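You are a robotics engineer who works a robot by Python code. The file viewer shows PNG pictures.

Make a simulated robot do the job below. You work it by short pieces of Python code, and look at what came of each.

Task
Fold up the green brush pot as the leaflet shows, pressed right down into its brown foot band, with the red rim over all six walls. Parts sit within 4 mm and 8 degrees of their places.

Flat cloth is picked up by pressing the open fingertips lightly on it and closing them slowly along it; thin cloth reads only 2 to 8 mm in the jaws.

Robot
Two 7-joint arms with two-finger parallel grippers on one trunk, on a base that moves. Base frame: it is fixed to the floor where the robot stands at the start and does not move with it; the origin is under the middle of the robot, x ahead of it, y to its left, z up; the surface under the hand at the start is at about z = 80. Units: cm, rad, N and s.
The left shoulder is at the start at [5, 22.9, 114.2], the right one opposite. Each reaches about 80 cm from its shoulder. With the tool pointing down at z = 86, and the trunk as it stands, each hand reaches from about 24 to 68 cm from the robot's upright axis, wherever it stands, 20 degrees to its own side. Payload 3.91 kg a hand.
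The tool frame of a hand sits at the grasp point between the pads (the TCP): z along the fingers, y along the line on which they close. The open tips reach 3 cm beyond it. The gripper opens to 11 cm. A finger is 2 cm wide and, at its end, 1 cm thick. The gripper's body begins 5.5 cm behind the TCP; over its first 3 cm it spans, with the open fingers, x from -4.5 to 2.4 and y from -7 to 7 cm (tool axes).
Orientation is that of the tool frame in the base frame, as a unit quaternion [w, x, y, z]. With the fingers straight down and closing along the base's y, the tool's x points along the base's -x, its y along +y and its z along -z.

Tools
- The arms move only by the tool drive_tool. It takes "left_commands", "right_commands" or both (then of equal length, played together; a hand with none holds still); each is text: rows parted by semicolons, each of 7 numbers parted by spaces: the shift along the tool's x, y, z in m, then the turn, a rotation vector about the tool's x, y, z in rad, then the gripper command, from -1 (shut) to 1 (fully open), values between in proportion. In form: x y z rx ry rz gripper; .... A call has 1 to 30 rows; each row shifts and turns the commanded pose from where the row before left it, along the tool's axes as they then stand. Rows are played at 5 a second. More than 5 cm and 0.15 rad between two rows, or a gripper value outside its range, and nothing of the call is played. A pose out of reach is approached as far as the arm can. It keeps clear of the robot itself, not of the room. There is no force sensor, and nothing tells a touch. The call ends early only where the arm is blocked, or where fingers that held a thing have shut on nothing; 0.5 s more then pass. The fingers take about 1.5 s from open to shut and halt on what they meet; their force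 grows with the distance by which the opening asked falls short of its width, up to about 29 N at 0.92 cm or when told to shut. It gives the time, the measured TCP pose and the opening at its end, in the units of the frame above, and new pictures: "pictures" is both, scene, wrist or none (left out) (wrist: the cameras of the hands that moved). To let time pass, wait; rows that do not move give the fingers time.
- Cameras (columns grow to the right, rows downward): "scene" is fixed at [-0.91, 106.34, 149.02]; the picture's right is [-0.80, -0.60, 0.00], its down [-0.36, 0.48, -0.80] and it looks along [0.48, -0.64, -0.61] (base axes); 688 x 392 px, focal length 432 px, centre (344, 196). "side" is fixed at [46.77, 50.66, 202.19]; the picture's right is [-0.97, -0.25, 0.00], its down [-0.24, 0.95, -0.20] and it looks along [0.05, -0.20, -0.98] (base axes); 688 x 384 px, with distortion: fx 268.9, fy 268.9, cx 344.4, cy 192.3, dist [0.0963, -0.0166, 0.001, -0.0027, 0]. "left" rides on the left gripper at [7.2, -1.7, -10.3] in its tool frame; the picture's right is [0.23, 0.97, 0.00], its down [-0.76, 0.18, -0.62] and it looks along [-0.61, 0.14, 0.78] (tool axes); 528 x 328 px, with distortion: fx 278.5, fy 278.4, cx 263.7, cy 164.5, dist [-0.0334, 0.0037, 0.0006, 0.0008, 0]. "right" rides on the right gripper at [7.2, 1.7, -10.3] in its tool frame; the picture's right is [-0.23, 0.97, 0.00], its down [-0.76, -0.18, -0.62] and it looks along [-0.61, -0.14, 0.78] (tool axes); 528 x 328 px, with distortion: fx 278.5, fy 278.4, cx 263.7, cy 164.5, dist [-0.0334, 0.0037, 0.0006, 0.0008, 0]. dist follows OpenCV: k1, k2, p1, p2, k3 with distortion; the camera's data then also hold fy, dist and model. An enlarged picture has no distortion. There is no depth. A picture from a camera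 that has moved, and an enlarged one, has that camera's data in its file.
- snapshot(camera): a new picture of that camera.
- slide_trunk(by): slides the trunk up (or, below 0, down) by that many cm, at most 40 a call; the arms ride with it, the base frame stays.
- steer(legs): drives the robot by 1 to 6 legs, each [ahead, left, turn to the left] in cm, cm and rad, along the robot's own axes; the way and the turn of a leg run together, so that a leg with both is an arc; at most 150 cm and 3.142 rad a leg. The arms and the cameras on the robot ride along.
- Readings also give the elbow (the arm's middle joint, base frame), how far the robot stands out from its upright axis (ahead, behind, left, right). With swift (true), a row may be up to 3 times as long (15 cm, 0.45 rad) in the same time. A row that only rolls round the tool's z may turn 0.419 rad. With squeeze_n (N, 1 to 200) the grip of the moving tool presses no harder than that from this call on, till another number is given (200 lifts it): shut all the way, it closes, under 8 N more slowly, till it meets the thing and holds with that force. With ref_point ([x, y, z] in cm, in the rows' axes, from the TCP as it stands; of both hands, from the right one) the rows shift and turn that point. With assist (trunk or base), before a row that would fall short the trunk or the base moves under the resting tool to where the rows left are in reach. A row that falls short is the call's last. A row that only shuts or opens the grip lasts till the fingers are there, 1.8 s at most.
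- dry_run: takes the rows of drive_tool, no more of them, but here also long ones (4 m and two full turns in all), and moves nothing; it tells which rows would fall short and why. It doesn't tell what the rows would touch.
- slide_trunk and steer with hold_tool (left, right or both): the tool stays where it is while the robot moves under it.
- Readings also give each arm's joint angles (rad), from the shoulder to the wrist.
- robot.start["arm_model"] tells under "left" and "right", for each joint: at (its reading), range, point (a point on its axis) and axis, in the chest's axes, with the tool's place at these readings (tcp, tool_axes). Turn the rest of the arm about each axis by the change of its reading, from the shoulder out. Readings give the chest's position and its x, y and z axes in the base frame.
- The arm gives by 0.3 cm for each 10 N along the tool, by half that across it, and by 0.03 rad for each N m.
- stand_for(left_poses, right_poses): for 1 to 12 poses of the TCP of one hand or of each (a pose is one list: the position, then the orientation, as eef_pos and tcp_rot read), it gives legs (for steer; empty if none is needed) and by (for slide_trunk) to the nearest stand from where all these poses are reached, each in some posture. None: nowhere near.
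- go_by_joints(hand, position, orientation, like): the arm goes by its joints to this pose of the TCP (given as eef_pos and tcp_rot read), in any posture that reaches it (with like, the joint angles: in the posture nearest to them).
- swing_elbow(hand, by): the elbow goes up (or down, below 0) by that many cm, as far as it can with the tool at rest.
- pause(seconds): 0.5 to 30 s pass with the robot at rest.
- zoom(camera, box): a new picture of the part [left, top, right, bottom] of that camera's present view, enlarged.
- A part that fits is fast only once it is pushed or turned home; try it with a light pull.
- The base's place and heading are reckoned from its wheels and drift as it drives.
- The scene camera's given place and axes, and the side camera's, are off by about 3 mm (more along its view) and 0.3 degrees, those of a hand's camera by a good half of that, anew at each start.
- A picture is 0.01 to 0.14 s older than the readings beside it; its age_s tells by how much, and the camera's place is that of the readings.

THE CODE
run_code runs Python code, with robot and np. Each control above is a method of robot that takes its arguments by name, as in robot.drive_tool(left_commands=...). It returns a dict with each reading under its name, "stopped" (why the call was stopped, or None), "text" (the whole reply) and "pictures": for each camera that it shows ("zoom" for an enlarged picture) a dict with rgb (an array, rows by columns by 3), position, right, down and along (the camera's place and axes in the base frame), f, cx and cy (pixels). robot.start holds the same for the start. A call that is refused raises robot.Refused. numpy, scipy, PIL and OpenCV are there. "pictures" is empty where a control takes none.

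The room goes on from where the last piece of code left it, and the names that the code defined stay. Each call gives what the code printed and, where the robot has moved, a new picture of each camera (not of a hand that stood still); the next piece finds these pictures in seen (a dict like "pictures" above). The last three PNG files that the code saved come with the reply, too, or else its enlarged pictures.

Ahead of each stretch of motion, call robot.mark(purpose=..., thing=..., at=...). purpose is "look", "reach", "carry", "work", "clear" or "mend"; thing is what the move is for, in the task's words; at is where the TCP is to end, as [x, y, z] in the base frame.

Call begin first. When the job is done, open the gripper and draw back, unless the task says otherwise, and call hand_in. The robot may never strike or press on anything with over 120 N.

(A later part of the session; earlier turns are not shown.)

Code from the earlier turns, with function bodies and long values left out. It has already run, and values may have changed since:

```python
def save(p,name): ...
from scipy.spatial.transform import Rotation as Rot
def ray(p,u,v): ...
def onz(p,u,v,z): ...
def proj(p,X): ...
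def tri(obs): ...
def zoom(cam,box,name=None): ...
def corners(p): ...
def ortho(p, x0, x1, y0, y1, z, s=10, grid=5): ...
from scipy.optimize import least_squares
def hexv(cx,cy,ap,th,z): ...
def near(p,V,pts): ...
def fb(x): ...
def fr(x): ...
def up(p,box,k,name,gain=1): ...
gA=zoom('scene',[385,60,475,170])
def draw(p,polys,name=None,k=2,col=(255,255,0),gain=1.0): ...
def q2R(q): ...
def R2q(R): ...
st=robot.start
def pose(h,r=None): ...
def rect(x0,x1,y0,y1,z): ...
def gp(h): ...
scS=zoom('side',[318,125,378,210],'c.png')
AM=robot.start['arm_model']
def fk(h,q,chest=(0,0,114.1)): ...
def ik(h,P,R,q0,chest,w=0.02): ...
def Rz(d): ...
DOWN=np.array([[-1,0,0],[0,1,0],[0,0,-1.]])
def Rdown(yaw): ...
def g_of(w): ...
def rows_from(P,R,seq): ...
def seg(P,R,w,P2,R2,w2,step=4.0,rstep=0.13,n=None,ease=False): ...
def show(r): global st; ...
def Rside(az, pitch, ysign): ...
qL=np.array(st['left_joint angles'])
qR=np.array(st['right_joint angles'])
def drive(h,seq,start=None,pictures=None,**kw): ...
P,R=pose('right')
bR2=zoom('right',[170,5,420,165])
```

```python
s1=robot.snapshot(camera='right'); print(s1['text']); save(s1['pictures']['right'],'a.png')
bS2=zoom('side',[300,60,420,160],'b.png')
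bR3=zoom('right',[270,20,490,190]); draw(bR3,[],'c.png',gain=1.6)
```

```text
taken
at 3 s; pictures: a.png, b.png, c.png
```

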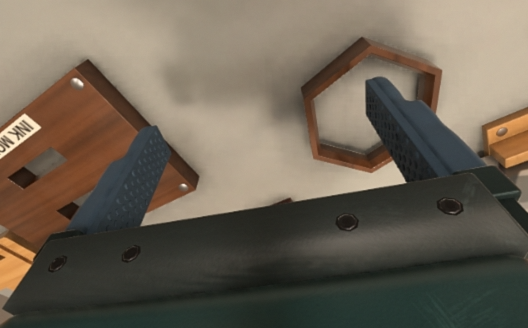

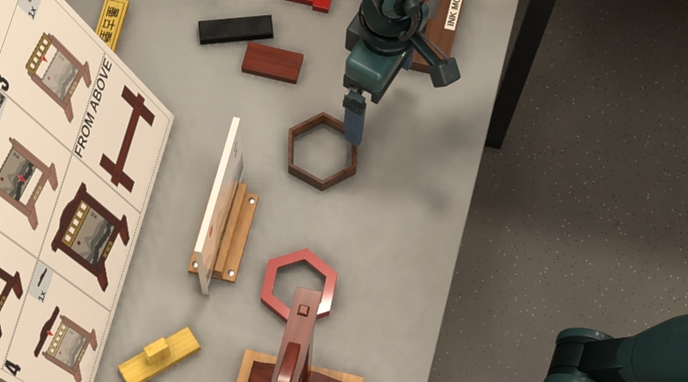

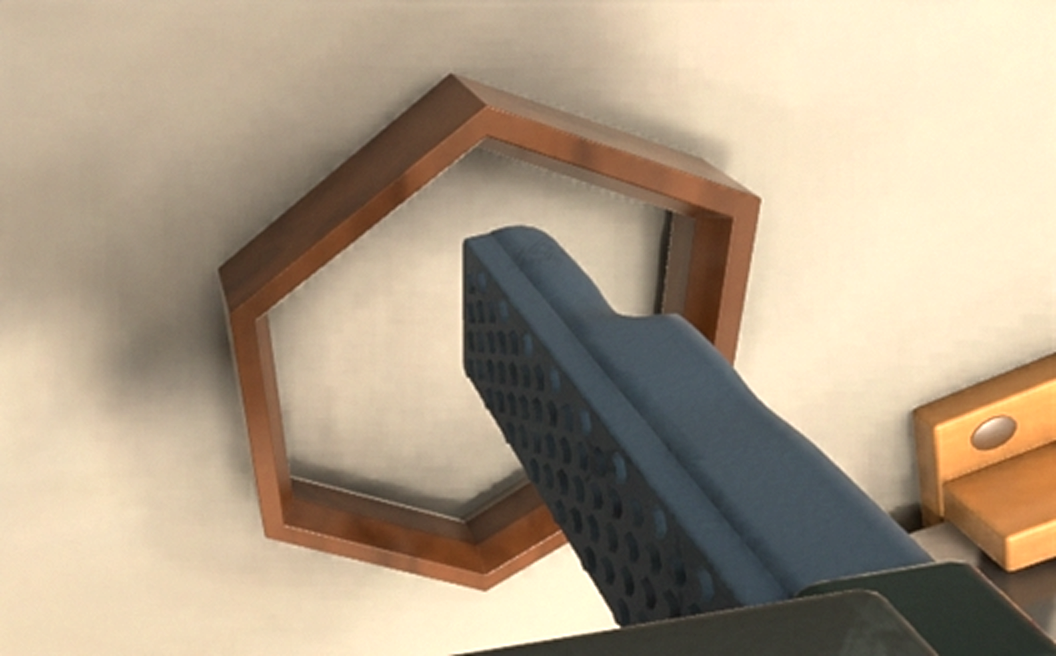

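```python
def h2(pts,k=2): return [((u+.5)/k-.5,(v+.5)/k-.5) for u,v in pts]
def fb2(x):
    cx,cy,th,ai,z0,h=x; ao=4.29
    r=near(bR3,hexv(cx,cy,ao,th,z0+h),h2([(487,104),(760,199),(486,590),(266,537),(230,313)]))
    r+=near(bR3,hexv(cx,cy,ai,th,z0+h),h2([(487,136),(733,219),(485,575),(283,525),(256,318)]))
    r+=near(bR3,hexv(cx,cy,ao,th,z0),h2([(452,72),(218,269),(703,157)]))
    return r
s=least_squares(fb2,[59,-19,.75,3.8,80,2]); print(s.x,np.degrees(s.x[2]),np.abs(s.fun).max())
print(onz(bS2,322.5,148,82.1))
bx=s.x
def f3(x): return near(bR3,hexv(bx[0],bx[1],x[0],bx[2],x[1]),h2([(696,218),(291,494),(474,543)]))+near(bR3,hexv(bx[0],bx[1],x[2],bx[2],x[3]),h2([(672,211),(290,477),(466,521)]))
s3=least_squares(f3,[3.6,81,3.6,80.2]); print(s3.x,np.abs(s3.fun).max())
# panel stand / panel
print(onz(bS2,236,118,94),onz(bS2,236,118,96),onz(bS2,205,293,82),onz(bS2,258,193,81))
```

```text
[ 59.43 -19.55   0.75   3.89  79.88   1.97] 43.119656343643335 0.043794062878014406
[ 59.71 -19.1   82.1 ]
[ 3.62 81.19  3.51 80.61] 0.049311656077027845
[ 68.85 -13.37  94.  ] [ 68.44 -12.18  96.  ] [68.86  3.2  82.  ] [ 66.15 -11.72  81.  ]
at 3 s; pictures: none, as the robot has not moved
```

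```python
Rb=Rdown(-16.9)
robot.mark(purpose='reach',thing='brown foot band',at=[59.45,-19.5,83.5])
seq=[([55.7,-23.4,88.3],Rb,11),([57.8,-21.2,87.9],Rb,11),([59.2,-19.8,87.0],Rb,11),([59.45,-19.5,85.8],Rb,11),([59.45,-19.5,84.5],Rb,11),([59.45,-19.5,83.5],Rb,11)]
r=drive('right',seq)
bR4=zoom('right',[130,20,400,200]); draw(bR4,[hexv(*bx[:2],4.29,bx[2],bx[4]+bx[5])],'a.png',gain=1.6)
```

```text
clock: 4.7
left_eef_pos: [30.68, 38.83, 108.76]
left_tcp_rot: [0.0, 0.0, 1.0, 0.0]
left_opening: 11.01
left_joint angles: [0.276, 1.759, 0.106, 2.124, 1.936, -1.792, 0.579]
left_elbow: [5.24, 53.48, 120.32]
right_eef_pos: [59.29, -19.74, 83.58]
right_tcp_rot: [0.004, 0.148, 0.989, 0.0]
right_opening: 11.02
right_joint angles: [1.517, 0.41, -1.906, 1.0, -1.419, 1.239, -2.272]
right_elbow: [34.15, -33.46, 111.88]
right joints allow a turn about the tool's z of: [5.411, -0.698]
trunk travel left (down, up): [-36.2, 14.1]
robot x, y, heading: [-0.04, -0.17, 0.001]
stands out: [64.0, 29.5, 60.1, 40.6]
chest position: [0.12, 0.1, 114.05]
chest axes: [[1.0, 0.0, 0.0], [0.0, 1.0, 0.0], [0.0, 0.0, 1.0]]
err [-0.16 -0.24  0.08] [-0.07 -0.45 -0.12]
at 5 s; pictures: scene, right, side, a.png
```

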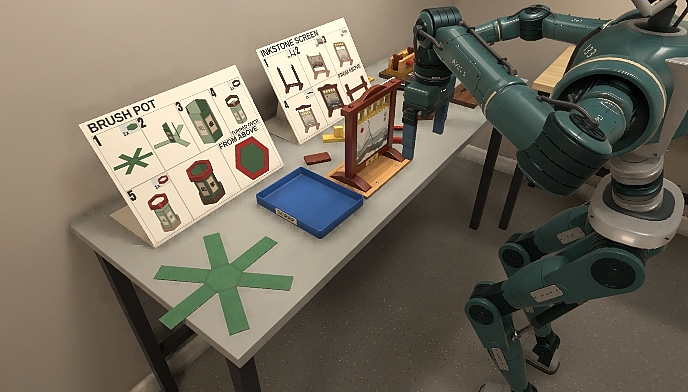

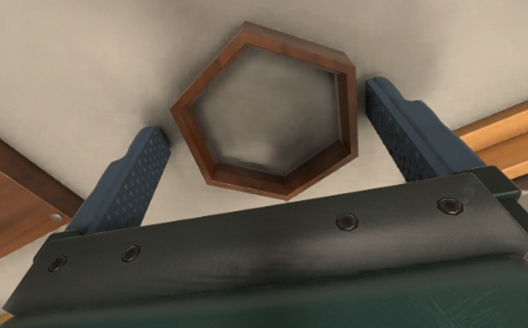

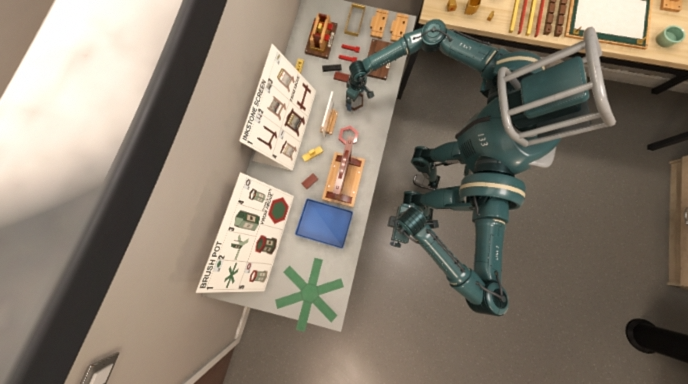

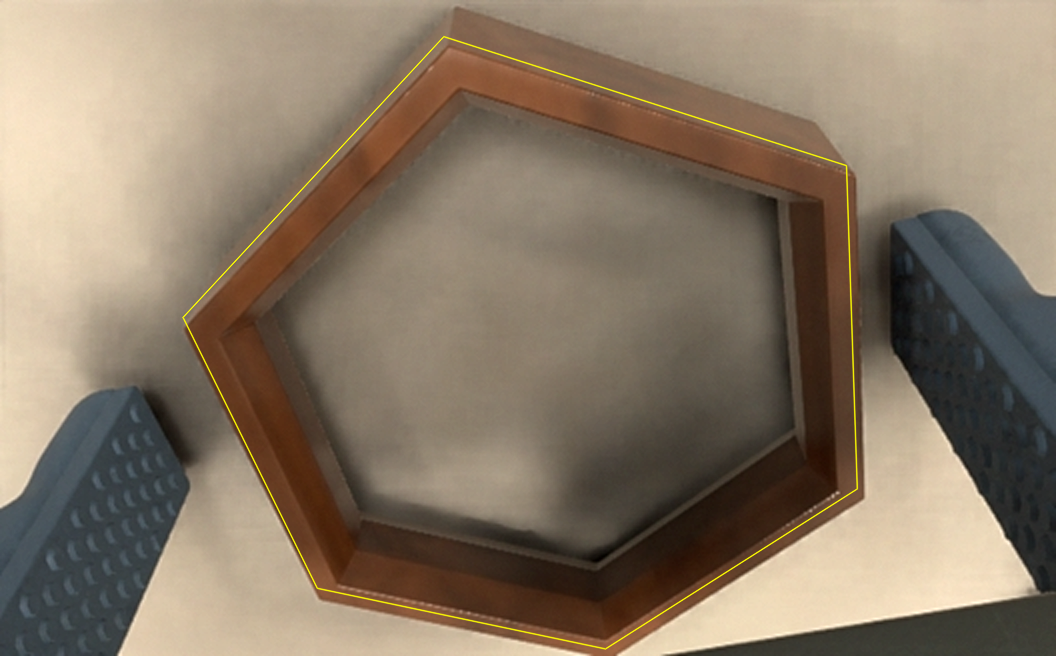

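```python
def camR(p): return np.stack([p['right'],p['down'],p['along']],1)
def orth(R):
    u,_,v=np.linalg.svd(R); return u@v
MOUNT={}
for h in ('left','right'):
    P,R=pose(h,robot.start); p=robot.start['pictures'][h]
    MOUNT[h]=(R.T@(p['position']-P),orth(R.T@camR(p)))
print(MOUNT)
def now(h):
    p=robot.snapshot(camera=h)['pictures'][h]
    R=orth(camR(p)@MOUNT[h][1].T); return p['position']-R@MOUNT[h][0],R
CMD={'left':pose('left'),'right':(np.array([59.29,-19.78,83.58]),now('right')[1])}
print(now('right'))
def prep(L,Rr):
    n=max(len(L or []),len(Rr or [])); a={}; S={}
    for h,s in (('left',L),('right',Rr)):
        if s:
            s=list(s)+[s[-1]]*(n-len(s)); S[h]=s
            a[h+'_commands']='; '.join(rows_from(*CMD[h],s))
    assert n<=30,n
    return a,S
def go(L=None,R=None,quiet=True,**kw):
    global st
    a,S=prep(L,R); r=robot.drive_tool(**a,**kw); st=r
    if r['stopped'] or not quiet or 'short' in r['text']: print(r['text'])
    for h,s in S.items():
        CMD[h]=(np.array(s[-1][0],float),s[-1][1]); P2,R2=pose(h)
        print(h,'t',r['clock'],'pos',P2,'err',P2-CMD[h][0],np.degrees(Rot.from_matrix(R2@CMD[h][1].T).as_rotvec()),'open',r[h+'_opening'],'q',r[h+'_joint angles'])
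    return r
def dry(L=None,R=None):
    a,S=prep(L,R); print(robot.dry_run(**a)['text'])
def spline(h,pts,R2,w0,w1,n,rs=(0,1),ws=(0,1),start=None):
    # Bezier through control points, eased, turning and opening on the way
    from math import comb
    P,R=start or CMD[h]; C=np.array([P]+[np.array(p,float) for p in pts]); m=len(C)-1
    t=np.linspace(0,1,400); B=sum(comb(m,i)*((1-t)**(m-i)*t**i)[:,None]*C[i] for i in range(m+1))
    L=np.r_[0,np.cumsum(np.linalg.norm(np.diff(B,axis=0),axis=1))]+t*1e-9
    rv=Rot.from_matrix(R.T@R2).as_rotvec(); o=[]
    for i in range(1,n+1):
        s=i/n; e=0.4*s+0.6*(3*s*s-2*s**3)
        p=np.array([np.interp(e*L[-1],L,B[:,k]) for k in range(3)])
        a=np.clip((s-rs[0])/(rs[1]-rs[0]),0,1); b=np.clip((s-ws[0])/(ws[1]-ws[0]),0,1)
        o.append((p,R@Rot.from_rotvec(rv*a).as_matrix(),w0+(w1-w0)*b))
    return o
RL=Rside(-78,0,-1)
Ls=spline('left',[[37,36,96]],RL,11,5,13)
Rs=spline('right',[[59,-19.8,94],[36,-9,97]],Rdown(0),0,0,13,rs=(.2,1))
dry(Ls,Rs)
robot.mark(purpose='reach',thing='brown foot band',at=[59.3,-19.8,83.6])
r=go(R=[(*CMD['right'],0)],squeeze_n=15)
if 8.1<r['right_opening']<8.8:
    robot.mark(purpose='carry',thing='brown foot band',at=[36,-9,97])
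    r=go(Ls,Rs,quiet=False)
```

```text
{'left': (array([  7.32,  -1.67, -10.33]), array([[ 0.23, -0.76, -0.61],
       [ 0.97,  0.18,  0.14],
       [-0.  , -0.62,  0.78]])), 'right': (array([  7.2 ,   1.69, -10.42]), array([[-0.23, -0.76, -0.61],
       [ 0.97, -0.18, -0.14],
       [-0.  , -0.62,  0.78]]))}
(array([ 59.23, -19.76,  83.49]), array([[-0.96,  0.29,  0.01],
       [ 0.29,  0.96, -0.  ],
       [-0.01,  0.  , -1.  ]]))
left hand would fall short: row 12, 13 (row 12: joint 3, 5 at its end (1 is at the shoulder); short by 1.0 cm and 0.122 rad; another posture of the arm reaches the last pose; with assist the robot looks for a place from which the rows are in reach)
right t 6.1 pos [ 59.3  -19.73  83.6 ] err [0.01 0.05 0.02] [-0.02 -0.07 -0.06] open 8.55 q [1.517, 0.41, -1.906, 1.0, -1.419, 1.239, -2.272]
clock: 10.8
left_eef_pos: [36.25, 36.34, 97.39]
left_tcp_rot: [0.066, -0.066, 0.787, -0.61]
left_opening: 5.42
left_joint angles: [2.227, 1.686, -2.541, 1.682, 2.859, -1.272, -0.276]
left_elbow: [4.05, 53.79, 111.03]
left hand out of reach, approached as far as the arm can: row 12 (row 12: joint 3, 5 at its end (1 is at the shoulder); short by 1.1 cm and 0.122 rad)
right_eef_pos: [37.28, -9.37, 96.8]
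right_tcp_rot: [-0.001, 0.015, 1.0, 0.0]
right_opening: 8.55
right_joint angles: [1.866, 0.583, -1.834, 2.053, -1.393, 1.374, -1.691]
right_elbow: [30.93, -38.6, 121.37]
left joints allow a turn about the tool's z of: [2.618, -3.142]
right joints allow a turn about the tool's z of: [5.061, -1.222]
trunk travel left (down, up): [-36.2, 14.1]
robot x, y, heading: [-0.04, -0.17, 0.001]
stands out: [41.8, 29.5, 59.9, 44.7]
chest position: [0.13, 0.1, 114.07]
chest axes: [[1.0, 0.0, -0.0001], [0.0, 1.0, -0.0001], [0.0001, 0.0001, 1.0]]
left t 10.8 pos [36.25 36.34 97.39] err [-0.75  0.34  1.39] [14.3  1.5 -1.2] open 5.42 q [2.227, 1.686, -2.541, 1.682, 2.859, -1.272, -0.276]
right t 10.8 pos [37.28 -9.37 96.8 ] err [ 1.28 -0.37 -0.2 ] [ 0.    0.11 -1.72] open 8.55 q [1.866, 0.583, -1.834, 2.053, -1.393, 1.374, -1.691]
at 11 s; pictures: scene, right, left, side
```

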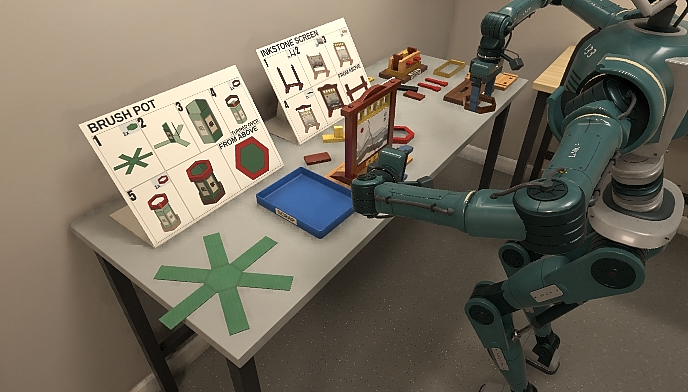

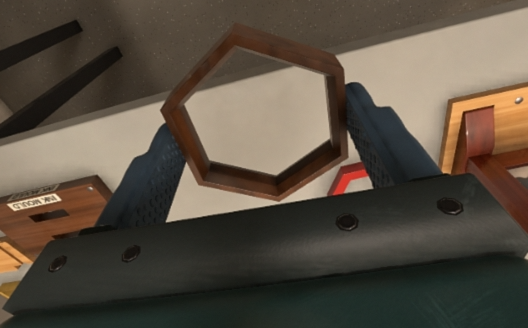

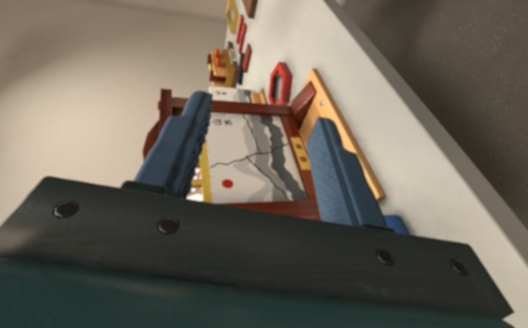

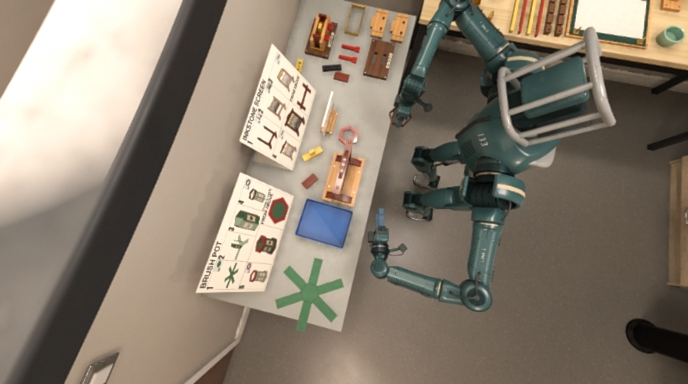

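```python
robot.mark(purpose='carry',thing='brown foot band',at=[47.3,53.6,96.8])
r=robot.steer(legs=[[10,63,0]]); show(r)
for h in ('left','right'): print(now(h))
```

```text
clock: 16.9
left_eef_pos: [47.49, 99.7, 97.37]
left_tcp_rot: [0.06, -0.058, 0.787, -0.611]
left_opening: 5.42
left_joint angles: [2.225, 1.686, -2.539, 1.682, 2.859, -1.272, -0.276]
left_elbow: [15.79, 117.66, 111.68]
right_eef_pos: [47.76, 53.79, 97.13]
right_tcp_rot: [-0.001, 0.025, 1.0, 0.0]
right_opening: 8.55
right_joint angles: [1.866, 0.583, -1.833, 2.051, -1.391, 1.375, -1.693]
right_elbow: [40.82, 25.07, 121.71]
trunk travel left (down, up): [-36.2, 14.1]
robot x, y, heading: [10.68, 63.71, -0.018]
stands out: [41.9, 29.5, 59.9, 44.8]
chest position: [10.67, 63.98, 114.18]
chest axes: [[0.9998, -0.0186, 0.0001], [0.0186, 0.9998, 0.0002], [-0.0001, -0.0002, 1.0]]
(array([47.53, 99.8 , 97.35]), array([[-0.99, -0.02,  0.17],
       [-0.17,  0.25, -0.95],
       [-0.03, -0.97, -0.25]]))
(array([47.65, 53.83, 96.85]), array([[-1.  ,  0.05, -0.  ],
       [ 0.05,  1.  , -0.  ],
       [ 0.  , -0.  , -1.  ]]))
at 17 s; pictures: scene, right, left, side
```

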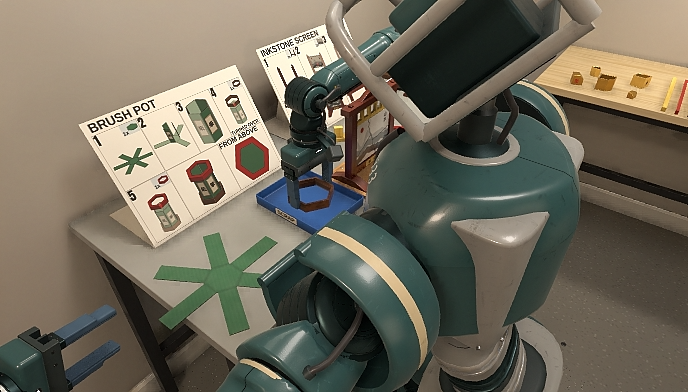

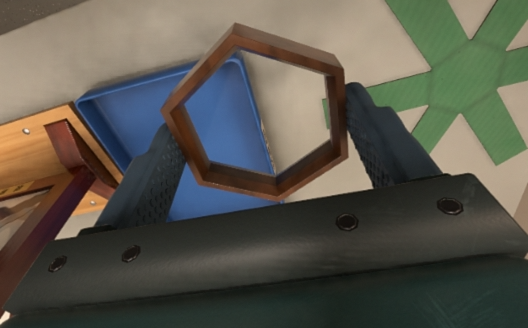

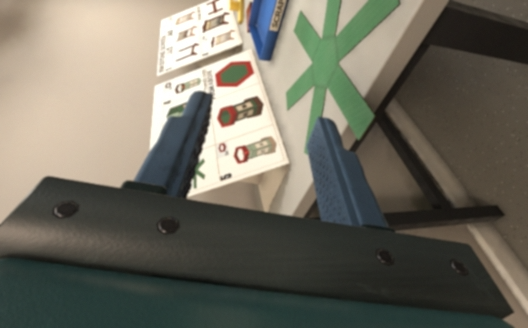

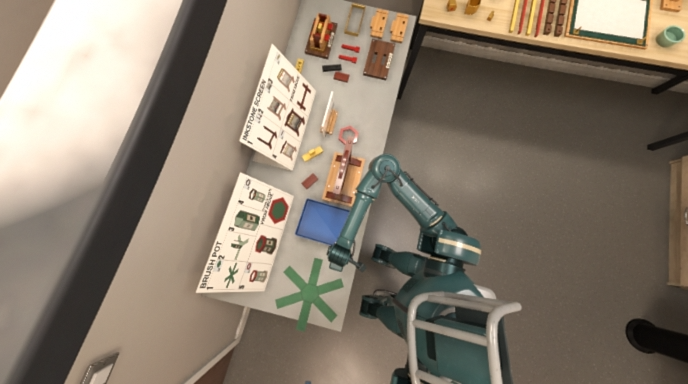

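```python
def star_poly(cx,cy,th,z,a=3.36,Lt=14.42,w=1.8):
    o=[]
    for k in range(6):
        t=th+k*np.pi/3; n=np.array([np.cos(t),np.sin(t)]); m=np.array([-n[1],n[0]])
        for rr,ss in ((a,-w),(Lt,-w),(Lt,w),(a,w)): o.append([*(np.array([cx,cy])+n*rr+m*ss),z])
    return np.array(o)
S0=star_poly(56.4,72.15,np.radians(90.7),80.2)
zl=zoom('left',[250,0,440,165]); zr=zoom('right',[310,0,528,185]); zs=zoom('scene',[0,230,260,392])
draw(zl,[S0],'a.png');draw(zr,[S0],'b.png')
def fing(h,w,PR=None):
    P,R=PR or now(h)
    return [P+r@R.T for r in (rect(-1,1,w/2,w/2+1,3),rect(-1,1,-w/2,-w/2-1,3),rect(-2.3,2.3,-5,5,-5.5))]
_=draw(zs,[S0]+fing('left',5.42),'c.png')
```

```text
at 17 s; pictures: a.png, b.png, c.png
```

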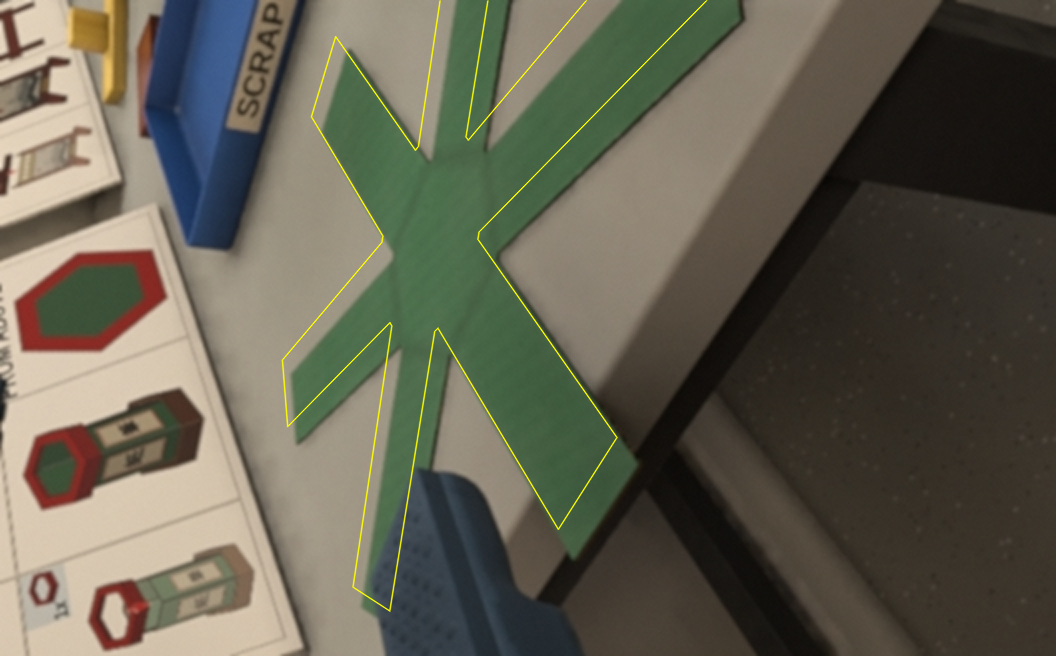

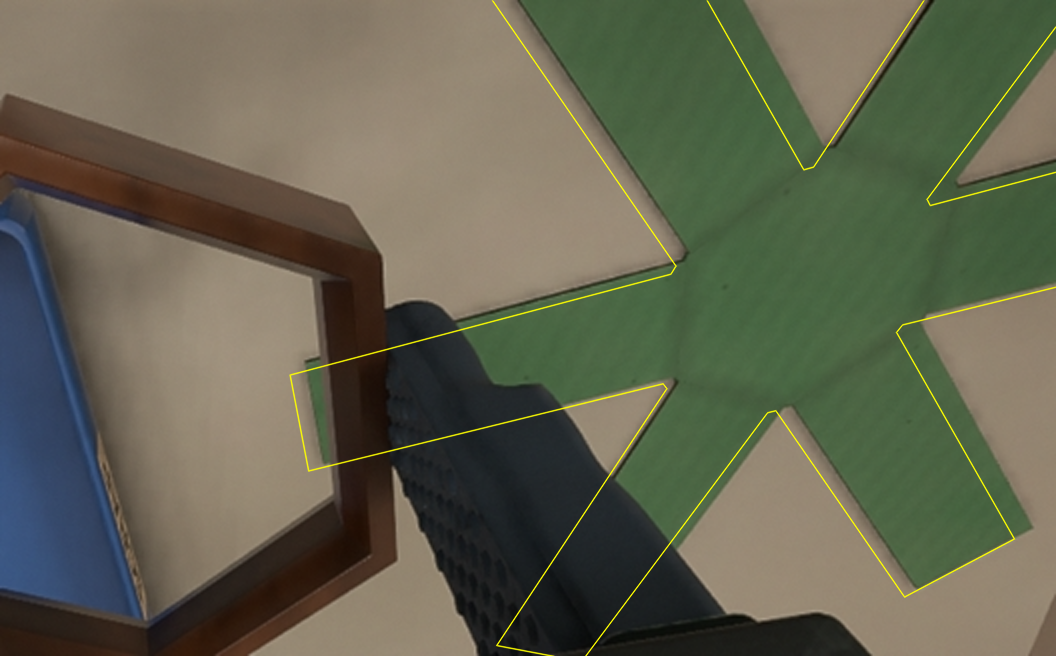

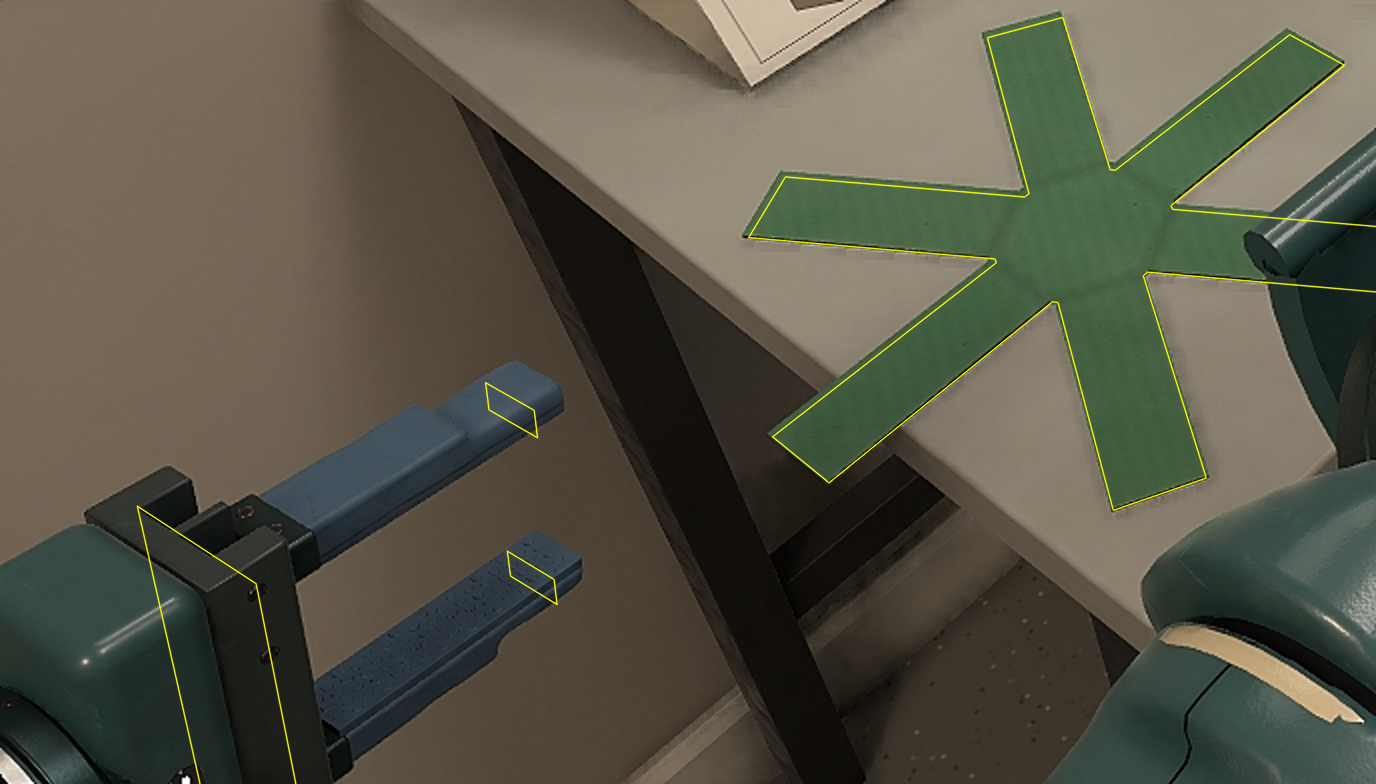

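```python
def fs(x,useL=True,useR=True):
    cx,cy,th,z=x; S=star_poly(cx,cy,th,z); T=S[[i for i in range(24) if i%4 in (1,2)]]; N=hexv(cx,cy,3.3,th+np.pi/6,z); r=[]
    if useL:
        r+=near(zl,T,h2([(347,50),(322,133),(291,374),(297,444),(573,558),(635,464),(740,18)]))
        r+=near(zl,N,h2([(431,163),(393,255),(402,346),(449,352),(497,256),(486,153)]))
    if useR:
        r+=near(zr,T,h2([(304,361),(917,589),(1033,528)]))
        r+=near(zr,N,h2([(686,258),(829,148),(957,186),(923,318),(787,408),(675,380)]))
    return r
for a in ((1,0),(0,1),(1,1)):
    s=least_squares(fs,[56.2,72.9,np.radians(90.7),80.2],args=a); print(a,s.x,np.degrees(s.x[2]),np.abs(s.fun).max())
print('table end', [onz(zl,u,v,79.95) for u,v in h2([(866,10),(533,540),(700,270)])])
print('scene', [onz(zs,u,v,80.15) for u,v in h2([(365,0),(830,370),(1140,620)])])
CH=np.array([10.67,63.98,114.1]); RH=Rz(np.degrees(-0.018))
def fkw(h,q):
    p,R,pts=fk(h,q,np.zeros(3)); return RH@p+CH,RH@R,pts@RH.T+CH
def ikw(h,P,R,q0,w=.02): return ik(h,RH.T@(np.array(P)-CH),RH.T@R,np.array(q0),np.zeros(3),w)
q0=np.array(st['left_joint angles'])
for like in ([0.3,.6,-.1,1.2,2.1,-1.5,-.1],[0.7,1.0,-.8,1.2,2.5,-1.5,-.3]):
    q1,e=ikw('left',[54.8,93.5,81.5],RL,like); print(q1,e,fkw('left',q1)[2][3])
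    for t in np.linspace(0,1,6):
        p,R,pts=fkw('left',q0+(q1-q0)*t); print('  ',p,R[:,2],pts[3])
    for P,az in (([55.8,87.3,80.1],-78),([50,104,84],-60),([53,87.3,82],-78)):
        print(ikw('left',P,Rside(az,0,-1),q1))
```

```text
(1, 0) [56.53 73.24  1.58 79.95] 90.63408283928948 0.1737492444362608
(0, 1) [56.   72.46  1.58 80.47] 90.57634482093205 0.22757110487023557
(1, 1) [56.57 72.97  1.58 79.76] 90.53011843832364 0.4859734615817948
table end [array([43.29, 85.56, 79.95]), array([59.39, 85.66, 79.95]), array([49.67, 85.51, 79.95])]
scene [array([96.53, 83.32, 80.15]), array([58.99, 83.24, 80.15]), array([40.36, 83.29, 80.15])]
[ 0.18  0.61 -0.02  1.11  2.18 -1.59 -0.21] 5.6743349925402985e-06 [ 22.89 104.36  89.41]
   [47.53 99.7  97.4 ] [ 0.17 -0.95 -0.25] [ 15.71 117.72 111.32]
   [51.72 99.36 99.21] [ 0.04 -0.89 -0.46] [ 21.59 117.35 114.42]
   [56.02 94.6  99.02] [-0.08 -0.86 -0.5 ] [ 27.99 115.42 112.29]
   [58.66 89.75 96.62] [-0.13 -0.91 -0.4 ] [ 31.54 112.37 105.65]
   [59.07 88.95 91.31] [-0.05 -0.98 -0.19] [ 30.   108.61  96.93]
   [54.8 93.5 81.5] [ 0.21 -0.98 -0.  ] [ 22.89 104.36  89.41]
(array([ 0.18,  0.51, -0.08,  1.18,  2.12, -1.47, -0.2 ]), np.float64(5.4330381750203224e-06))
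(array([-0.16,  0.68,  0.35,  1.28,  2.29, -1.49, -0.16]), np.float64(2.074292193847551e-05))
(array([ 0.05,  0.55, -0.03,  1.37,  2.15, -1.43, -0.14]), np.float64(1.4919289065053236e-05))
[ 0.34  0.92 -0.69  1.11  2.76 -1.38 -0.48] 1.4839525712425579e-05 [ 24.54 110.55  95.97]
   [47.53 99.7  97.4 ] [ 0.17 -0.95 -0.25] [ 15.71 117.72 111.32]
   [ 50.52 100.78  97.32] [ 0.12 -0.92 -0.37] [ 19.66 117.64 113.79]
   [53.83 98.67 95.86] [ 0.05 -0.92 -0.39] [ 24.33 116.71 112.87]
   [56.15 95.27 92.67] [ 0.01 -0.95 -0.31] [ 27.66 115.1  108.69]
   [56.72 92.92 87.93] [ 0.05 -0.99 -0.16] [ 28.   113.   102.44]
   [54.8 93.5 81.5] [ 0.21 -0.98 -0.  ] [ 24.54 110.55  95.97]
(array([ 0.35,  0.83, -0.73,  1.18,  2.72, -1.23, -0.48]), np.float64(5.76973509924181e-06))
(array([-0.23,  1.04, -0.12,  1.28,  2.85, -1.28, -0.49]), np.float64(4.777887893930626e-05))
(array([ 0.25,  0.94, -0.7 ,  1.37,  2.77, -1.16, -0.48]), np.float64(1.6242594567997228e-05))
at 17 s; pictures: none, as the robot has not moved
```

```python
q1,e=ikw('left',[55.0,93.5,80.5],RL,[0.22,0.72,-0.2,1.11,2.35,-1.55,-0.28]); print(q1,e)
robot.mark(purpose='reach',thing='green brush pot, its overhanging wall',at=[56.0,87.9,80.1])
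r=robot.go_by_joints(hand='left',position=[55.0,93.5,80.5],orientation=R2q(RL),like=[float(v) for v in q1]); show(r)
for h in ('left','right'): print(now(h))
S1=star_poly(56.5,73.0,np.radians(90.6),80.15)
zl2=zoom('left',[170,0,400,200]); zs2=zoom('scene',[80,250,260,392])
draw(zl2,[S1,[[40,84.2,80],[90,84.2,80]]],'a.png',gain=1.3); _=draw(zs2,fing('left',5.42),'b.png')
```

```text
[ 0.21  0.69 -0.21  1.06  2.34 -1.53 -0.31] 2.196293068034287e-06
clock: 21.3
left_eef_pos: [55.04, 93.46, 80.49]
left_tcp_rot: [-0.073, 0.072, -0.702, 0.704]
left_opening: 5.42
left_joint angles: [0.213, 0.67, -0.176, 1.051, 2.306, -1.548, -0.297]
left_elbow: [23.48, 105.43, 90.37]
right_eef_pos: [47.78, 53.82, 97.13]
right_tcp_rot: [-0.001, 0.025, 1.0, 0.0]
right_opening: 8.55
right_joint angles: [1.862, 0.583, -1.829, 2.051, -1.393, 1.379, -1.693]
right_elbow: [40.91, 24.95, 121.54]
trunk travel left (down, up): [-36.2, 14.1]
robot x, y, heading: [10.68, 63.73, -0.018]
stands out: [46.9, 29.5, 53.1, 44.8]
chest position: [10.69, 64.02, 114.16]
chest axes: [[0.9998, -0.0186, -0.0001], [0.0186, 0.9998, 0.0], [0.0001, 0.0, 1.0]]
(array([55.17, 93.48, 80.38]), array([[-0.98, -0.  ,  0.2 ],
       [-0.2 , -0.  , -0.98],
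       [ 0.  , -1.  ,  0.  ]]))
(array([47.67, 53.85, 96.84]), array([[-1.  ,  0.05, -0.  ],
       [ 0.05,  1.  , -0.  ],
       [ 0.  , -0.  , -1.  ]]))
at 21 s; pictures: scene, left, side, a.png, b.png
```

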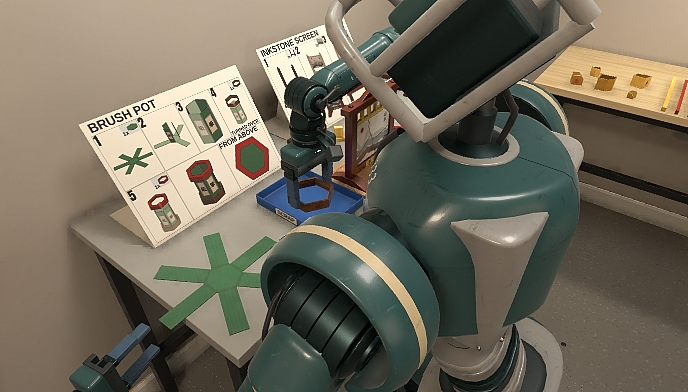

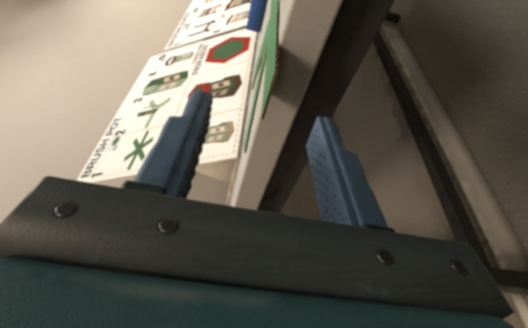

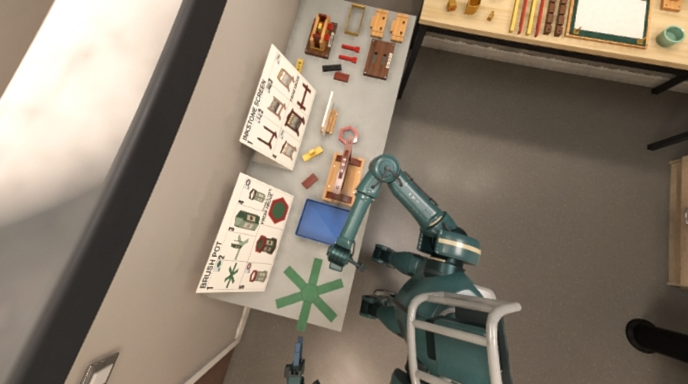

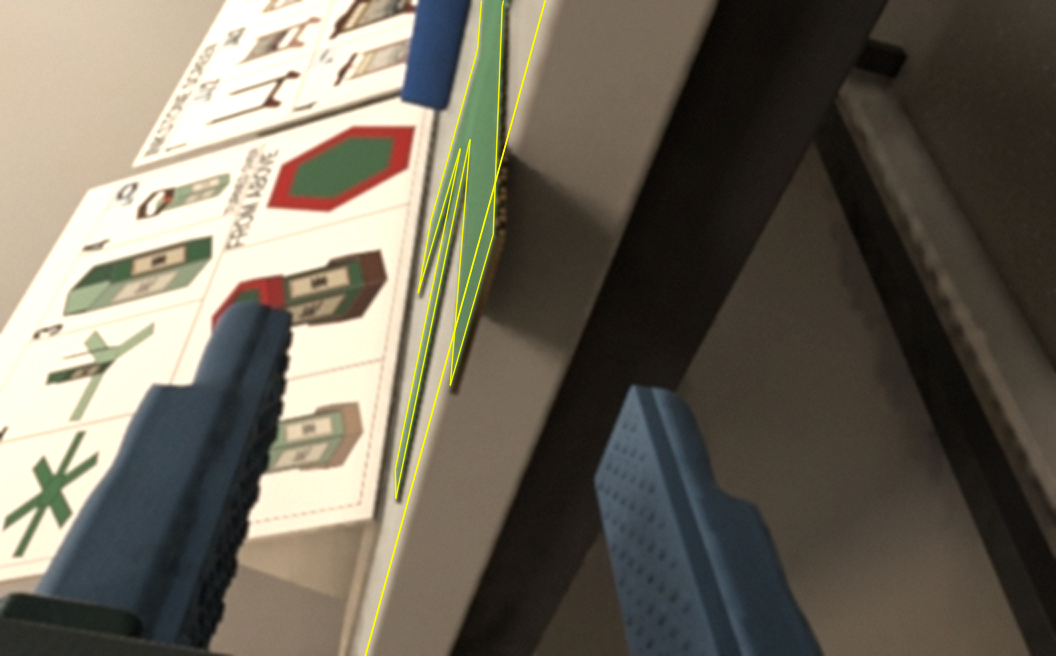

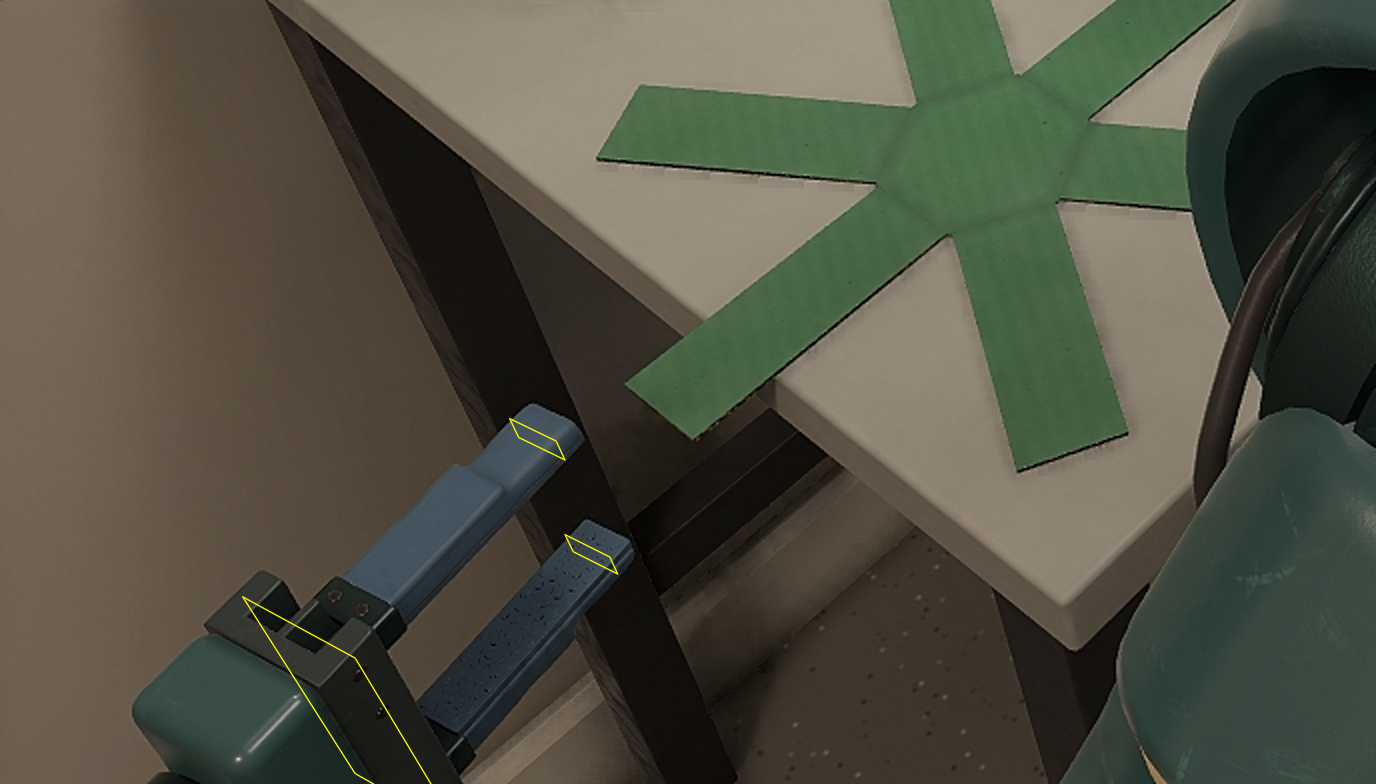

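```python
CMD['left']=(np.array([55.0,93.5,80.5]),RL); CMD['right']=pose('right')
robot.mark(purpose='reach',thing='green brush pot, its overhanging wall',at=[56.05,87.85,80.1])
r=go(L=seg(*CMD['left'],5.4,[56.05,87.85,80.1],RL,2.5,n=5,ease=True)+[(np.array([56.05,87.85,80.1]),RL,0)])
if not r['stopped'] and r['left_opening']>0.03:
    robot.mark(purpose='carry',thing='green brush pot',at=[56.0,88.3,84.1])
    r=go(L=seg(*CMD['left'],0,[56.0,88.3,84.1],RL,0,n=6,ease=True))
zl3=zoom('left',[170,0,400,200],'a.png'); zs3=zoom('scene',[100,210,290,370],'b.png')
```

```text
left t 23.4 pos [56.07 87.89 80.17] err [0.02 0.04 0.07] [-0.06 -0.17  0.01] open 0.15 q [0.202, 0.595, -0.204, 1.157, 2.251, -1.422, -0.257]
left t 25.0 pos [56.31 88.32 84.2 ] err [0.31 0.02 0.1 ] [-0.06 -0.17  0.01] open 0.14 q [0.178, 0.646, -0.168, 1.295, 2.267, -1.382, -0.147]
at 25 s; pictures: scene, left, side, a.png, b.png
```

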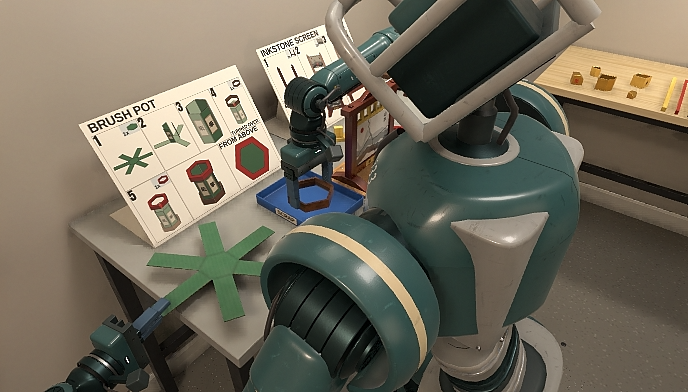

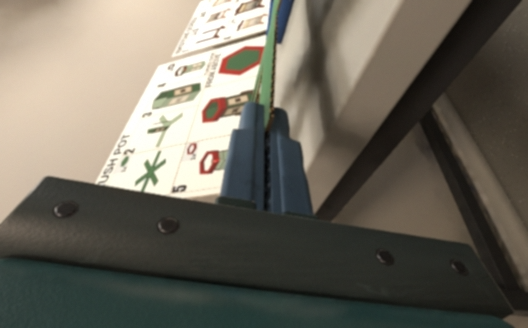

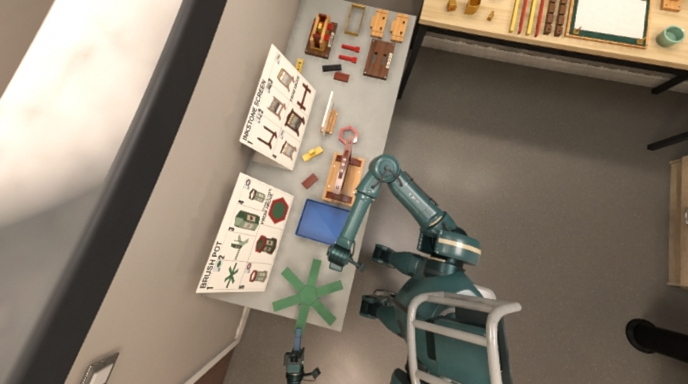

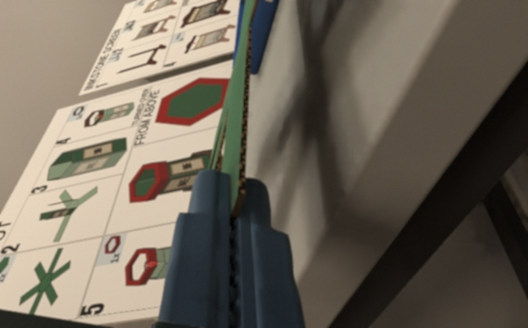

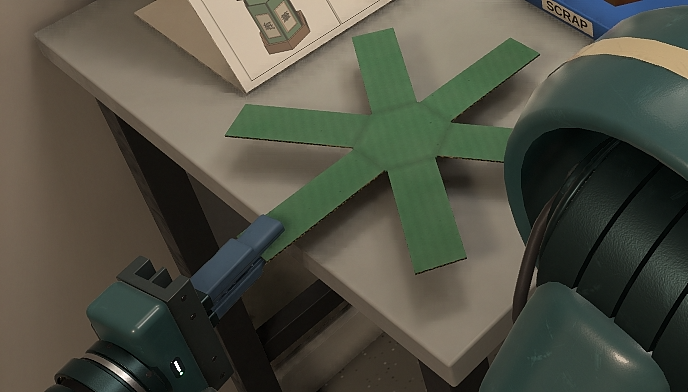

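```python
Ls=spline('left',[[55,106,84.1]],Rside(-60,0,-1),0,0,10)
RB=Rdown(0.5)
Rs=spline('right',[[52,65,97],[55.8,73,95],[55.8,73,84.2]],RB,0,0,15,rs=(0,.7))+[(np.array([55.8,73,83.75]),RB,0),(np.array([55.8,73,83.58]),RB,0)]
def star_in(PR):
    P,R=PR; return (S1-np.array([56.07,87.89,80.17]))@RL@R.T+P
for i,(p,R,w) in enumerate(Rs):
    S=star_in(Ls[min(i,9)][:2]); print(i,p,round(np.linalg.norm(S[:,:2]-p[:2],axis=1).min(),1),round(S[:,0].max(),1))
a,_=prep(Ls,Rs); t=robot.dry_run(**a)['text']; print(t)
if 'short' not in t:
    robot.mark(purpose='carry',thing='brown foot band',at=[55.8,73,83.6])
    r=go(Ls,Rs)
    zoom('scene',[160,200,290,320],'a.png')
```

```text
0 [48.12 54.72 97.12] 9.2 70.5
1 [48.6  55.97 97.08] 9.6 71.0
2 [49.21 57.53 97.  ] 10.0 71.5
3 [49.92 59.33 96.86] 10.3 72.0
4 [50.72 61.32 96.61] 10.5 72.4
5 [51.59 63.41 96.21] 10.7 72.8
6 [52.48 65.54 95.59] 10.7 73.2
7 [53.37 67.59 94.67] 10.5 73.7
8 [54.18 69.44 93.4 ] 10.1 74.1
9 [54.85 70.93 91.79] 9.5 74.5
10 [55.32 71.96 89.96] 8.7 74.5
11 [55.6  72.57 88.14] 8.3 74.5
12 [55.74 72.87 86.5 ] 8.1 74.5
13 [55.79 72.98 85.16] 8.0 74.5
14 [55.8 73.  84.2] 8.0 74.5
15 [55.8  73.   83.75] 8.0 74.5
16 [55.8  73.   83.58] 8.0 74.5
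every row is in reach
left t 28.6 pos [ 55.   106.07  84.1 ] err [0.   0.07 0.  ] [ 0.1  -0.06 -0.26] open 0.14 q [0.08, 0.798, 0.086, 1.016, 2.403, -1.491, -0.253]
right t 28.6 pos [55.76 73.07 83.68] err [-0.04  0.07  0.1 ] [ 0.12 -0.23  0.19] open 8.55 q [1.518, -0.126, -1.906, 1.182, -1.494, 1.243, -1.869]
at 29 s; pictures: scene, right, left, side, a.png
```

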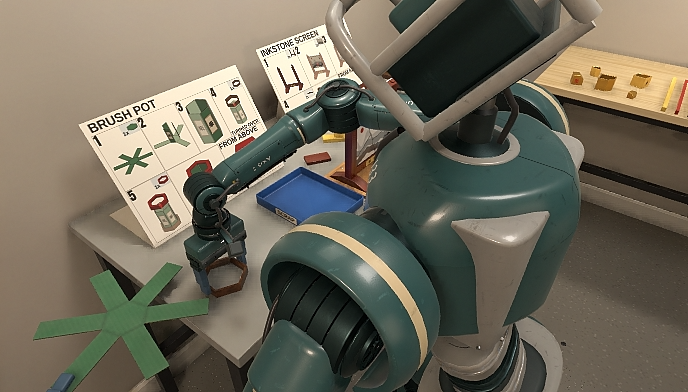

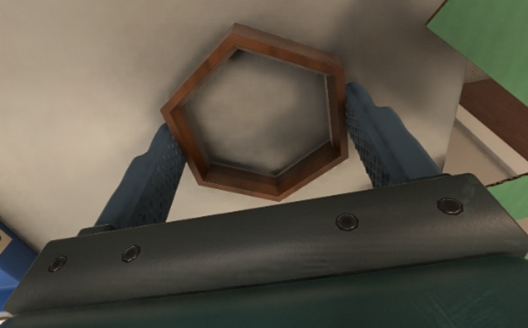

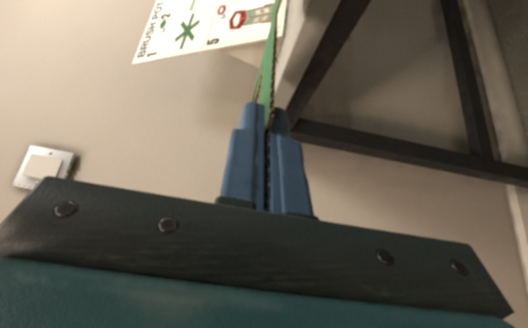

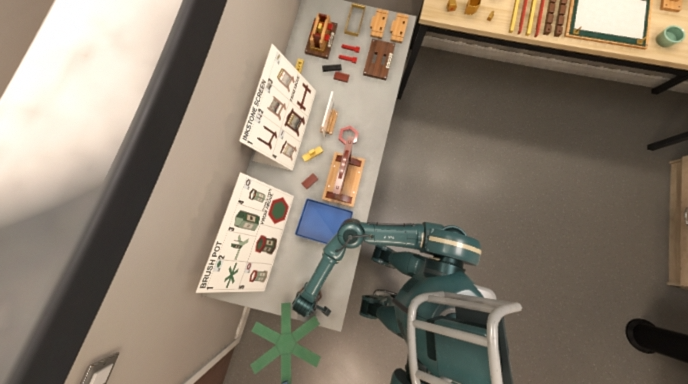

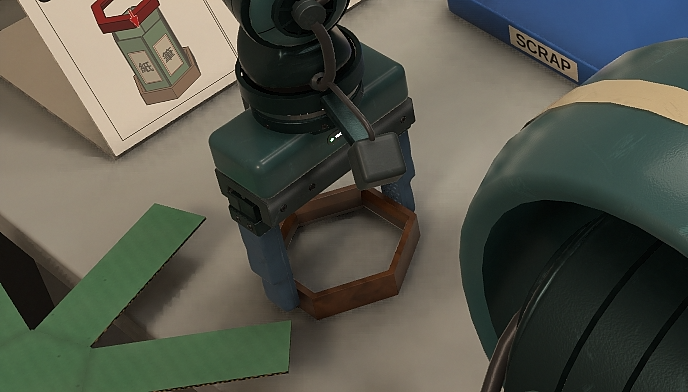

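```python
robot.mark(purpose='clear',thing='brown foot band',at=[56,73,90])
P=CMD['right'][0]
r=go(R=[(P,RB,10.2)]+seg(P,RB,10.2,[56,73,90],RB,10.2,n=4,ease=True))
zb=zoom('right',[150,0,360,170]); draw(zb,[],'a.png',gain=1.6)
zbs=zoom('scene',[190,245,270,305]); draw(zbs,[],'b.png',gain=1.6)
zst=zoom('scene',[20,250,220,392]); 
_=draw(zst,[star_in(pose('left'))+np.array([0.1,-0.9,0])],'c.png')
```

```text
right t 30.3 pos [55.99 72.98 89.86] err [-0.01 -0.02 -0.14] [-0.23  0.23  0.19] open 10.16 q [1.623, -0.101, -1.827, 1.227, -1.426, 1.346, -1.868]
at 30 s; pictures: scene, right, side, a.png, b.png, c.png
```

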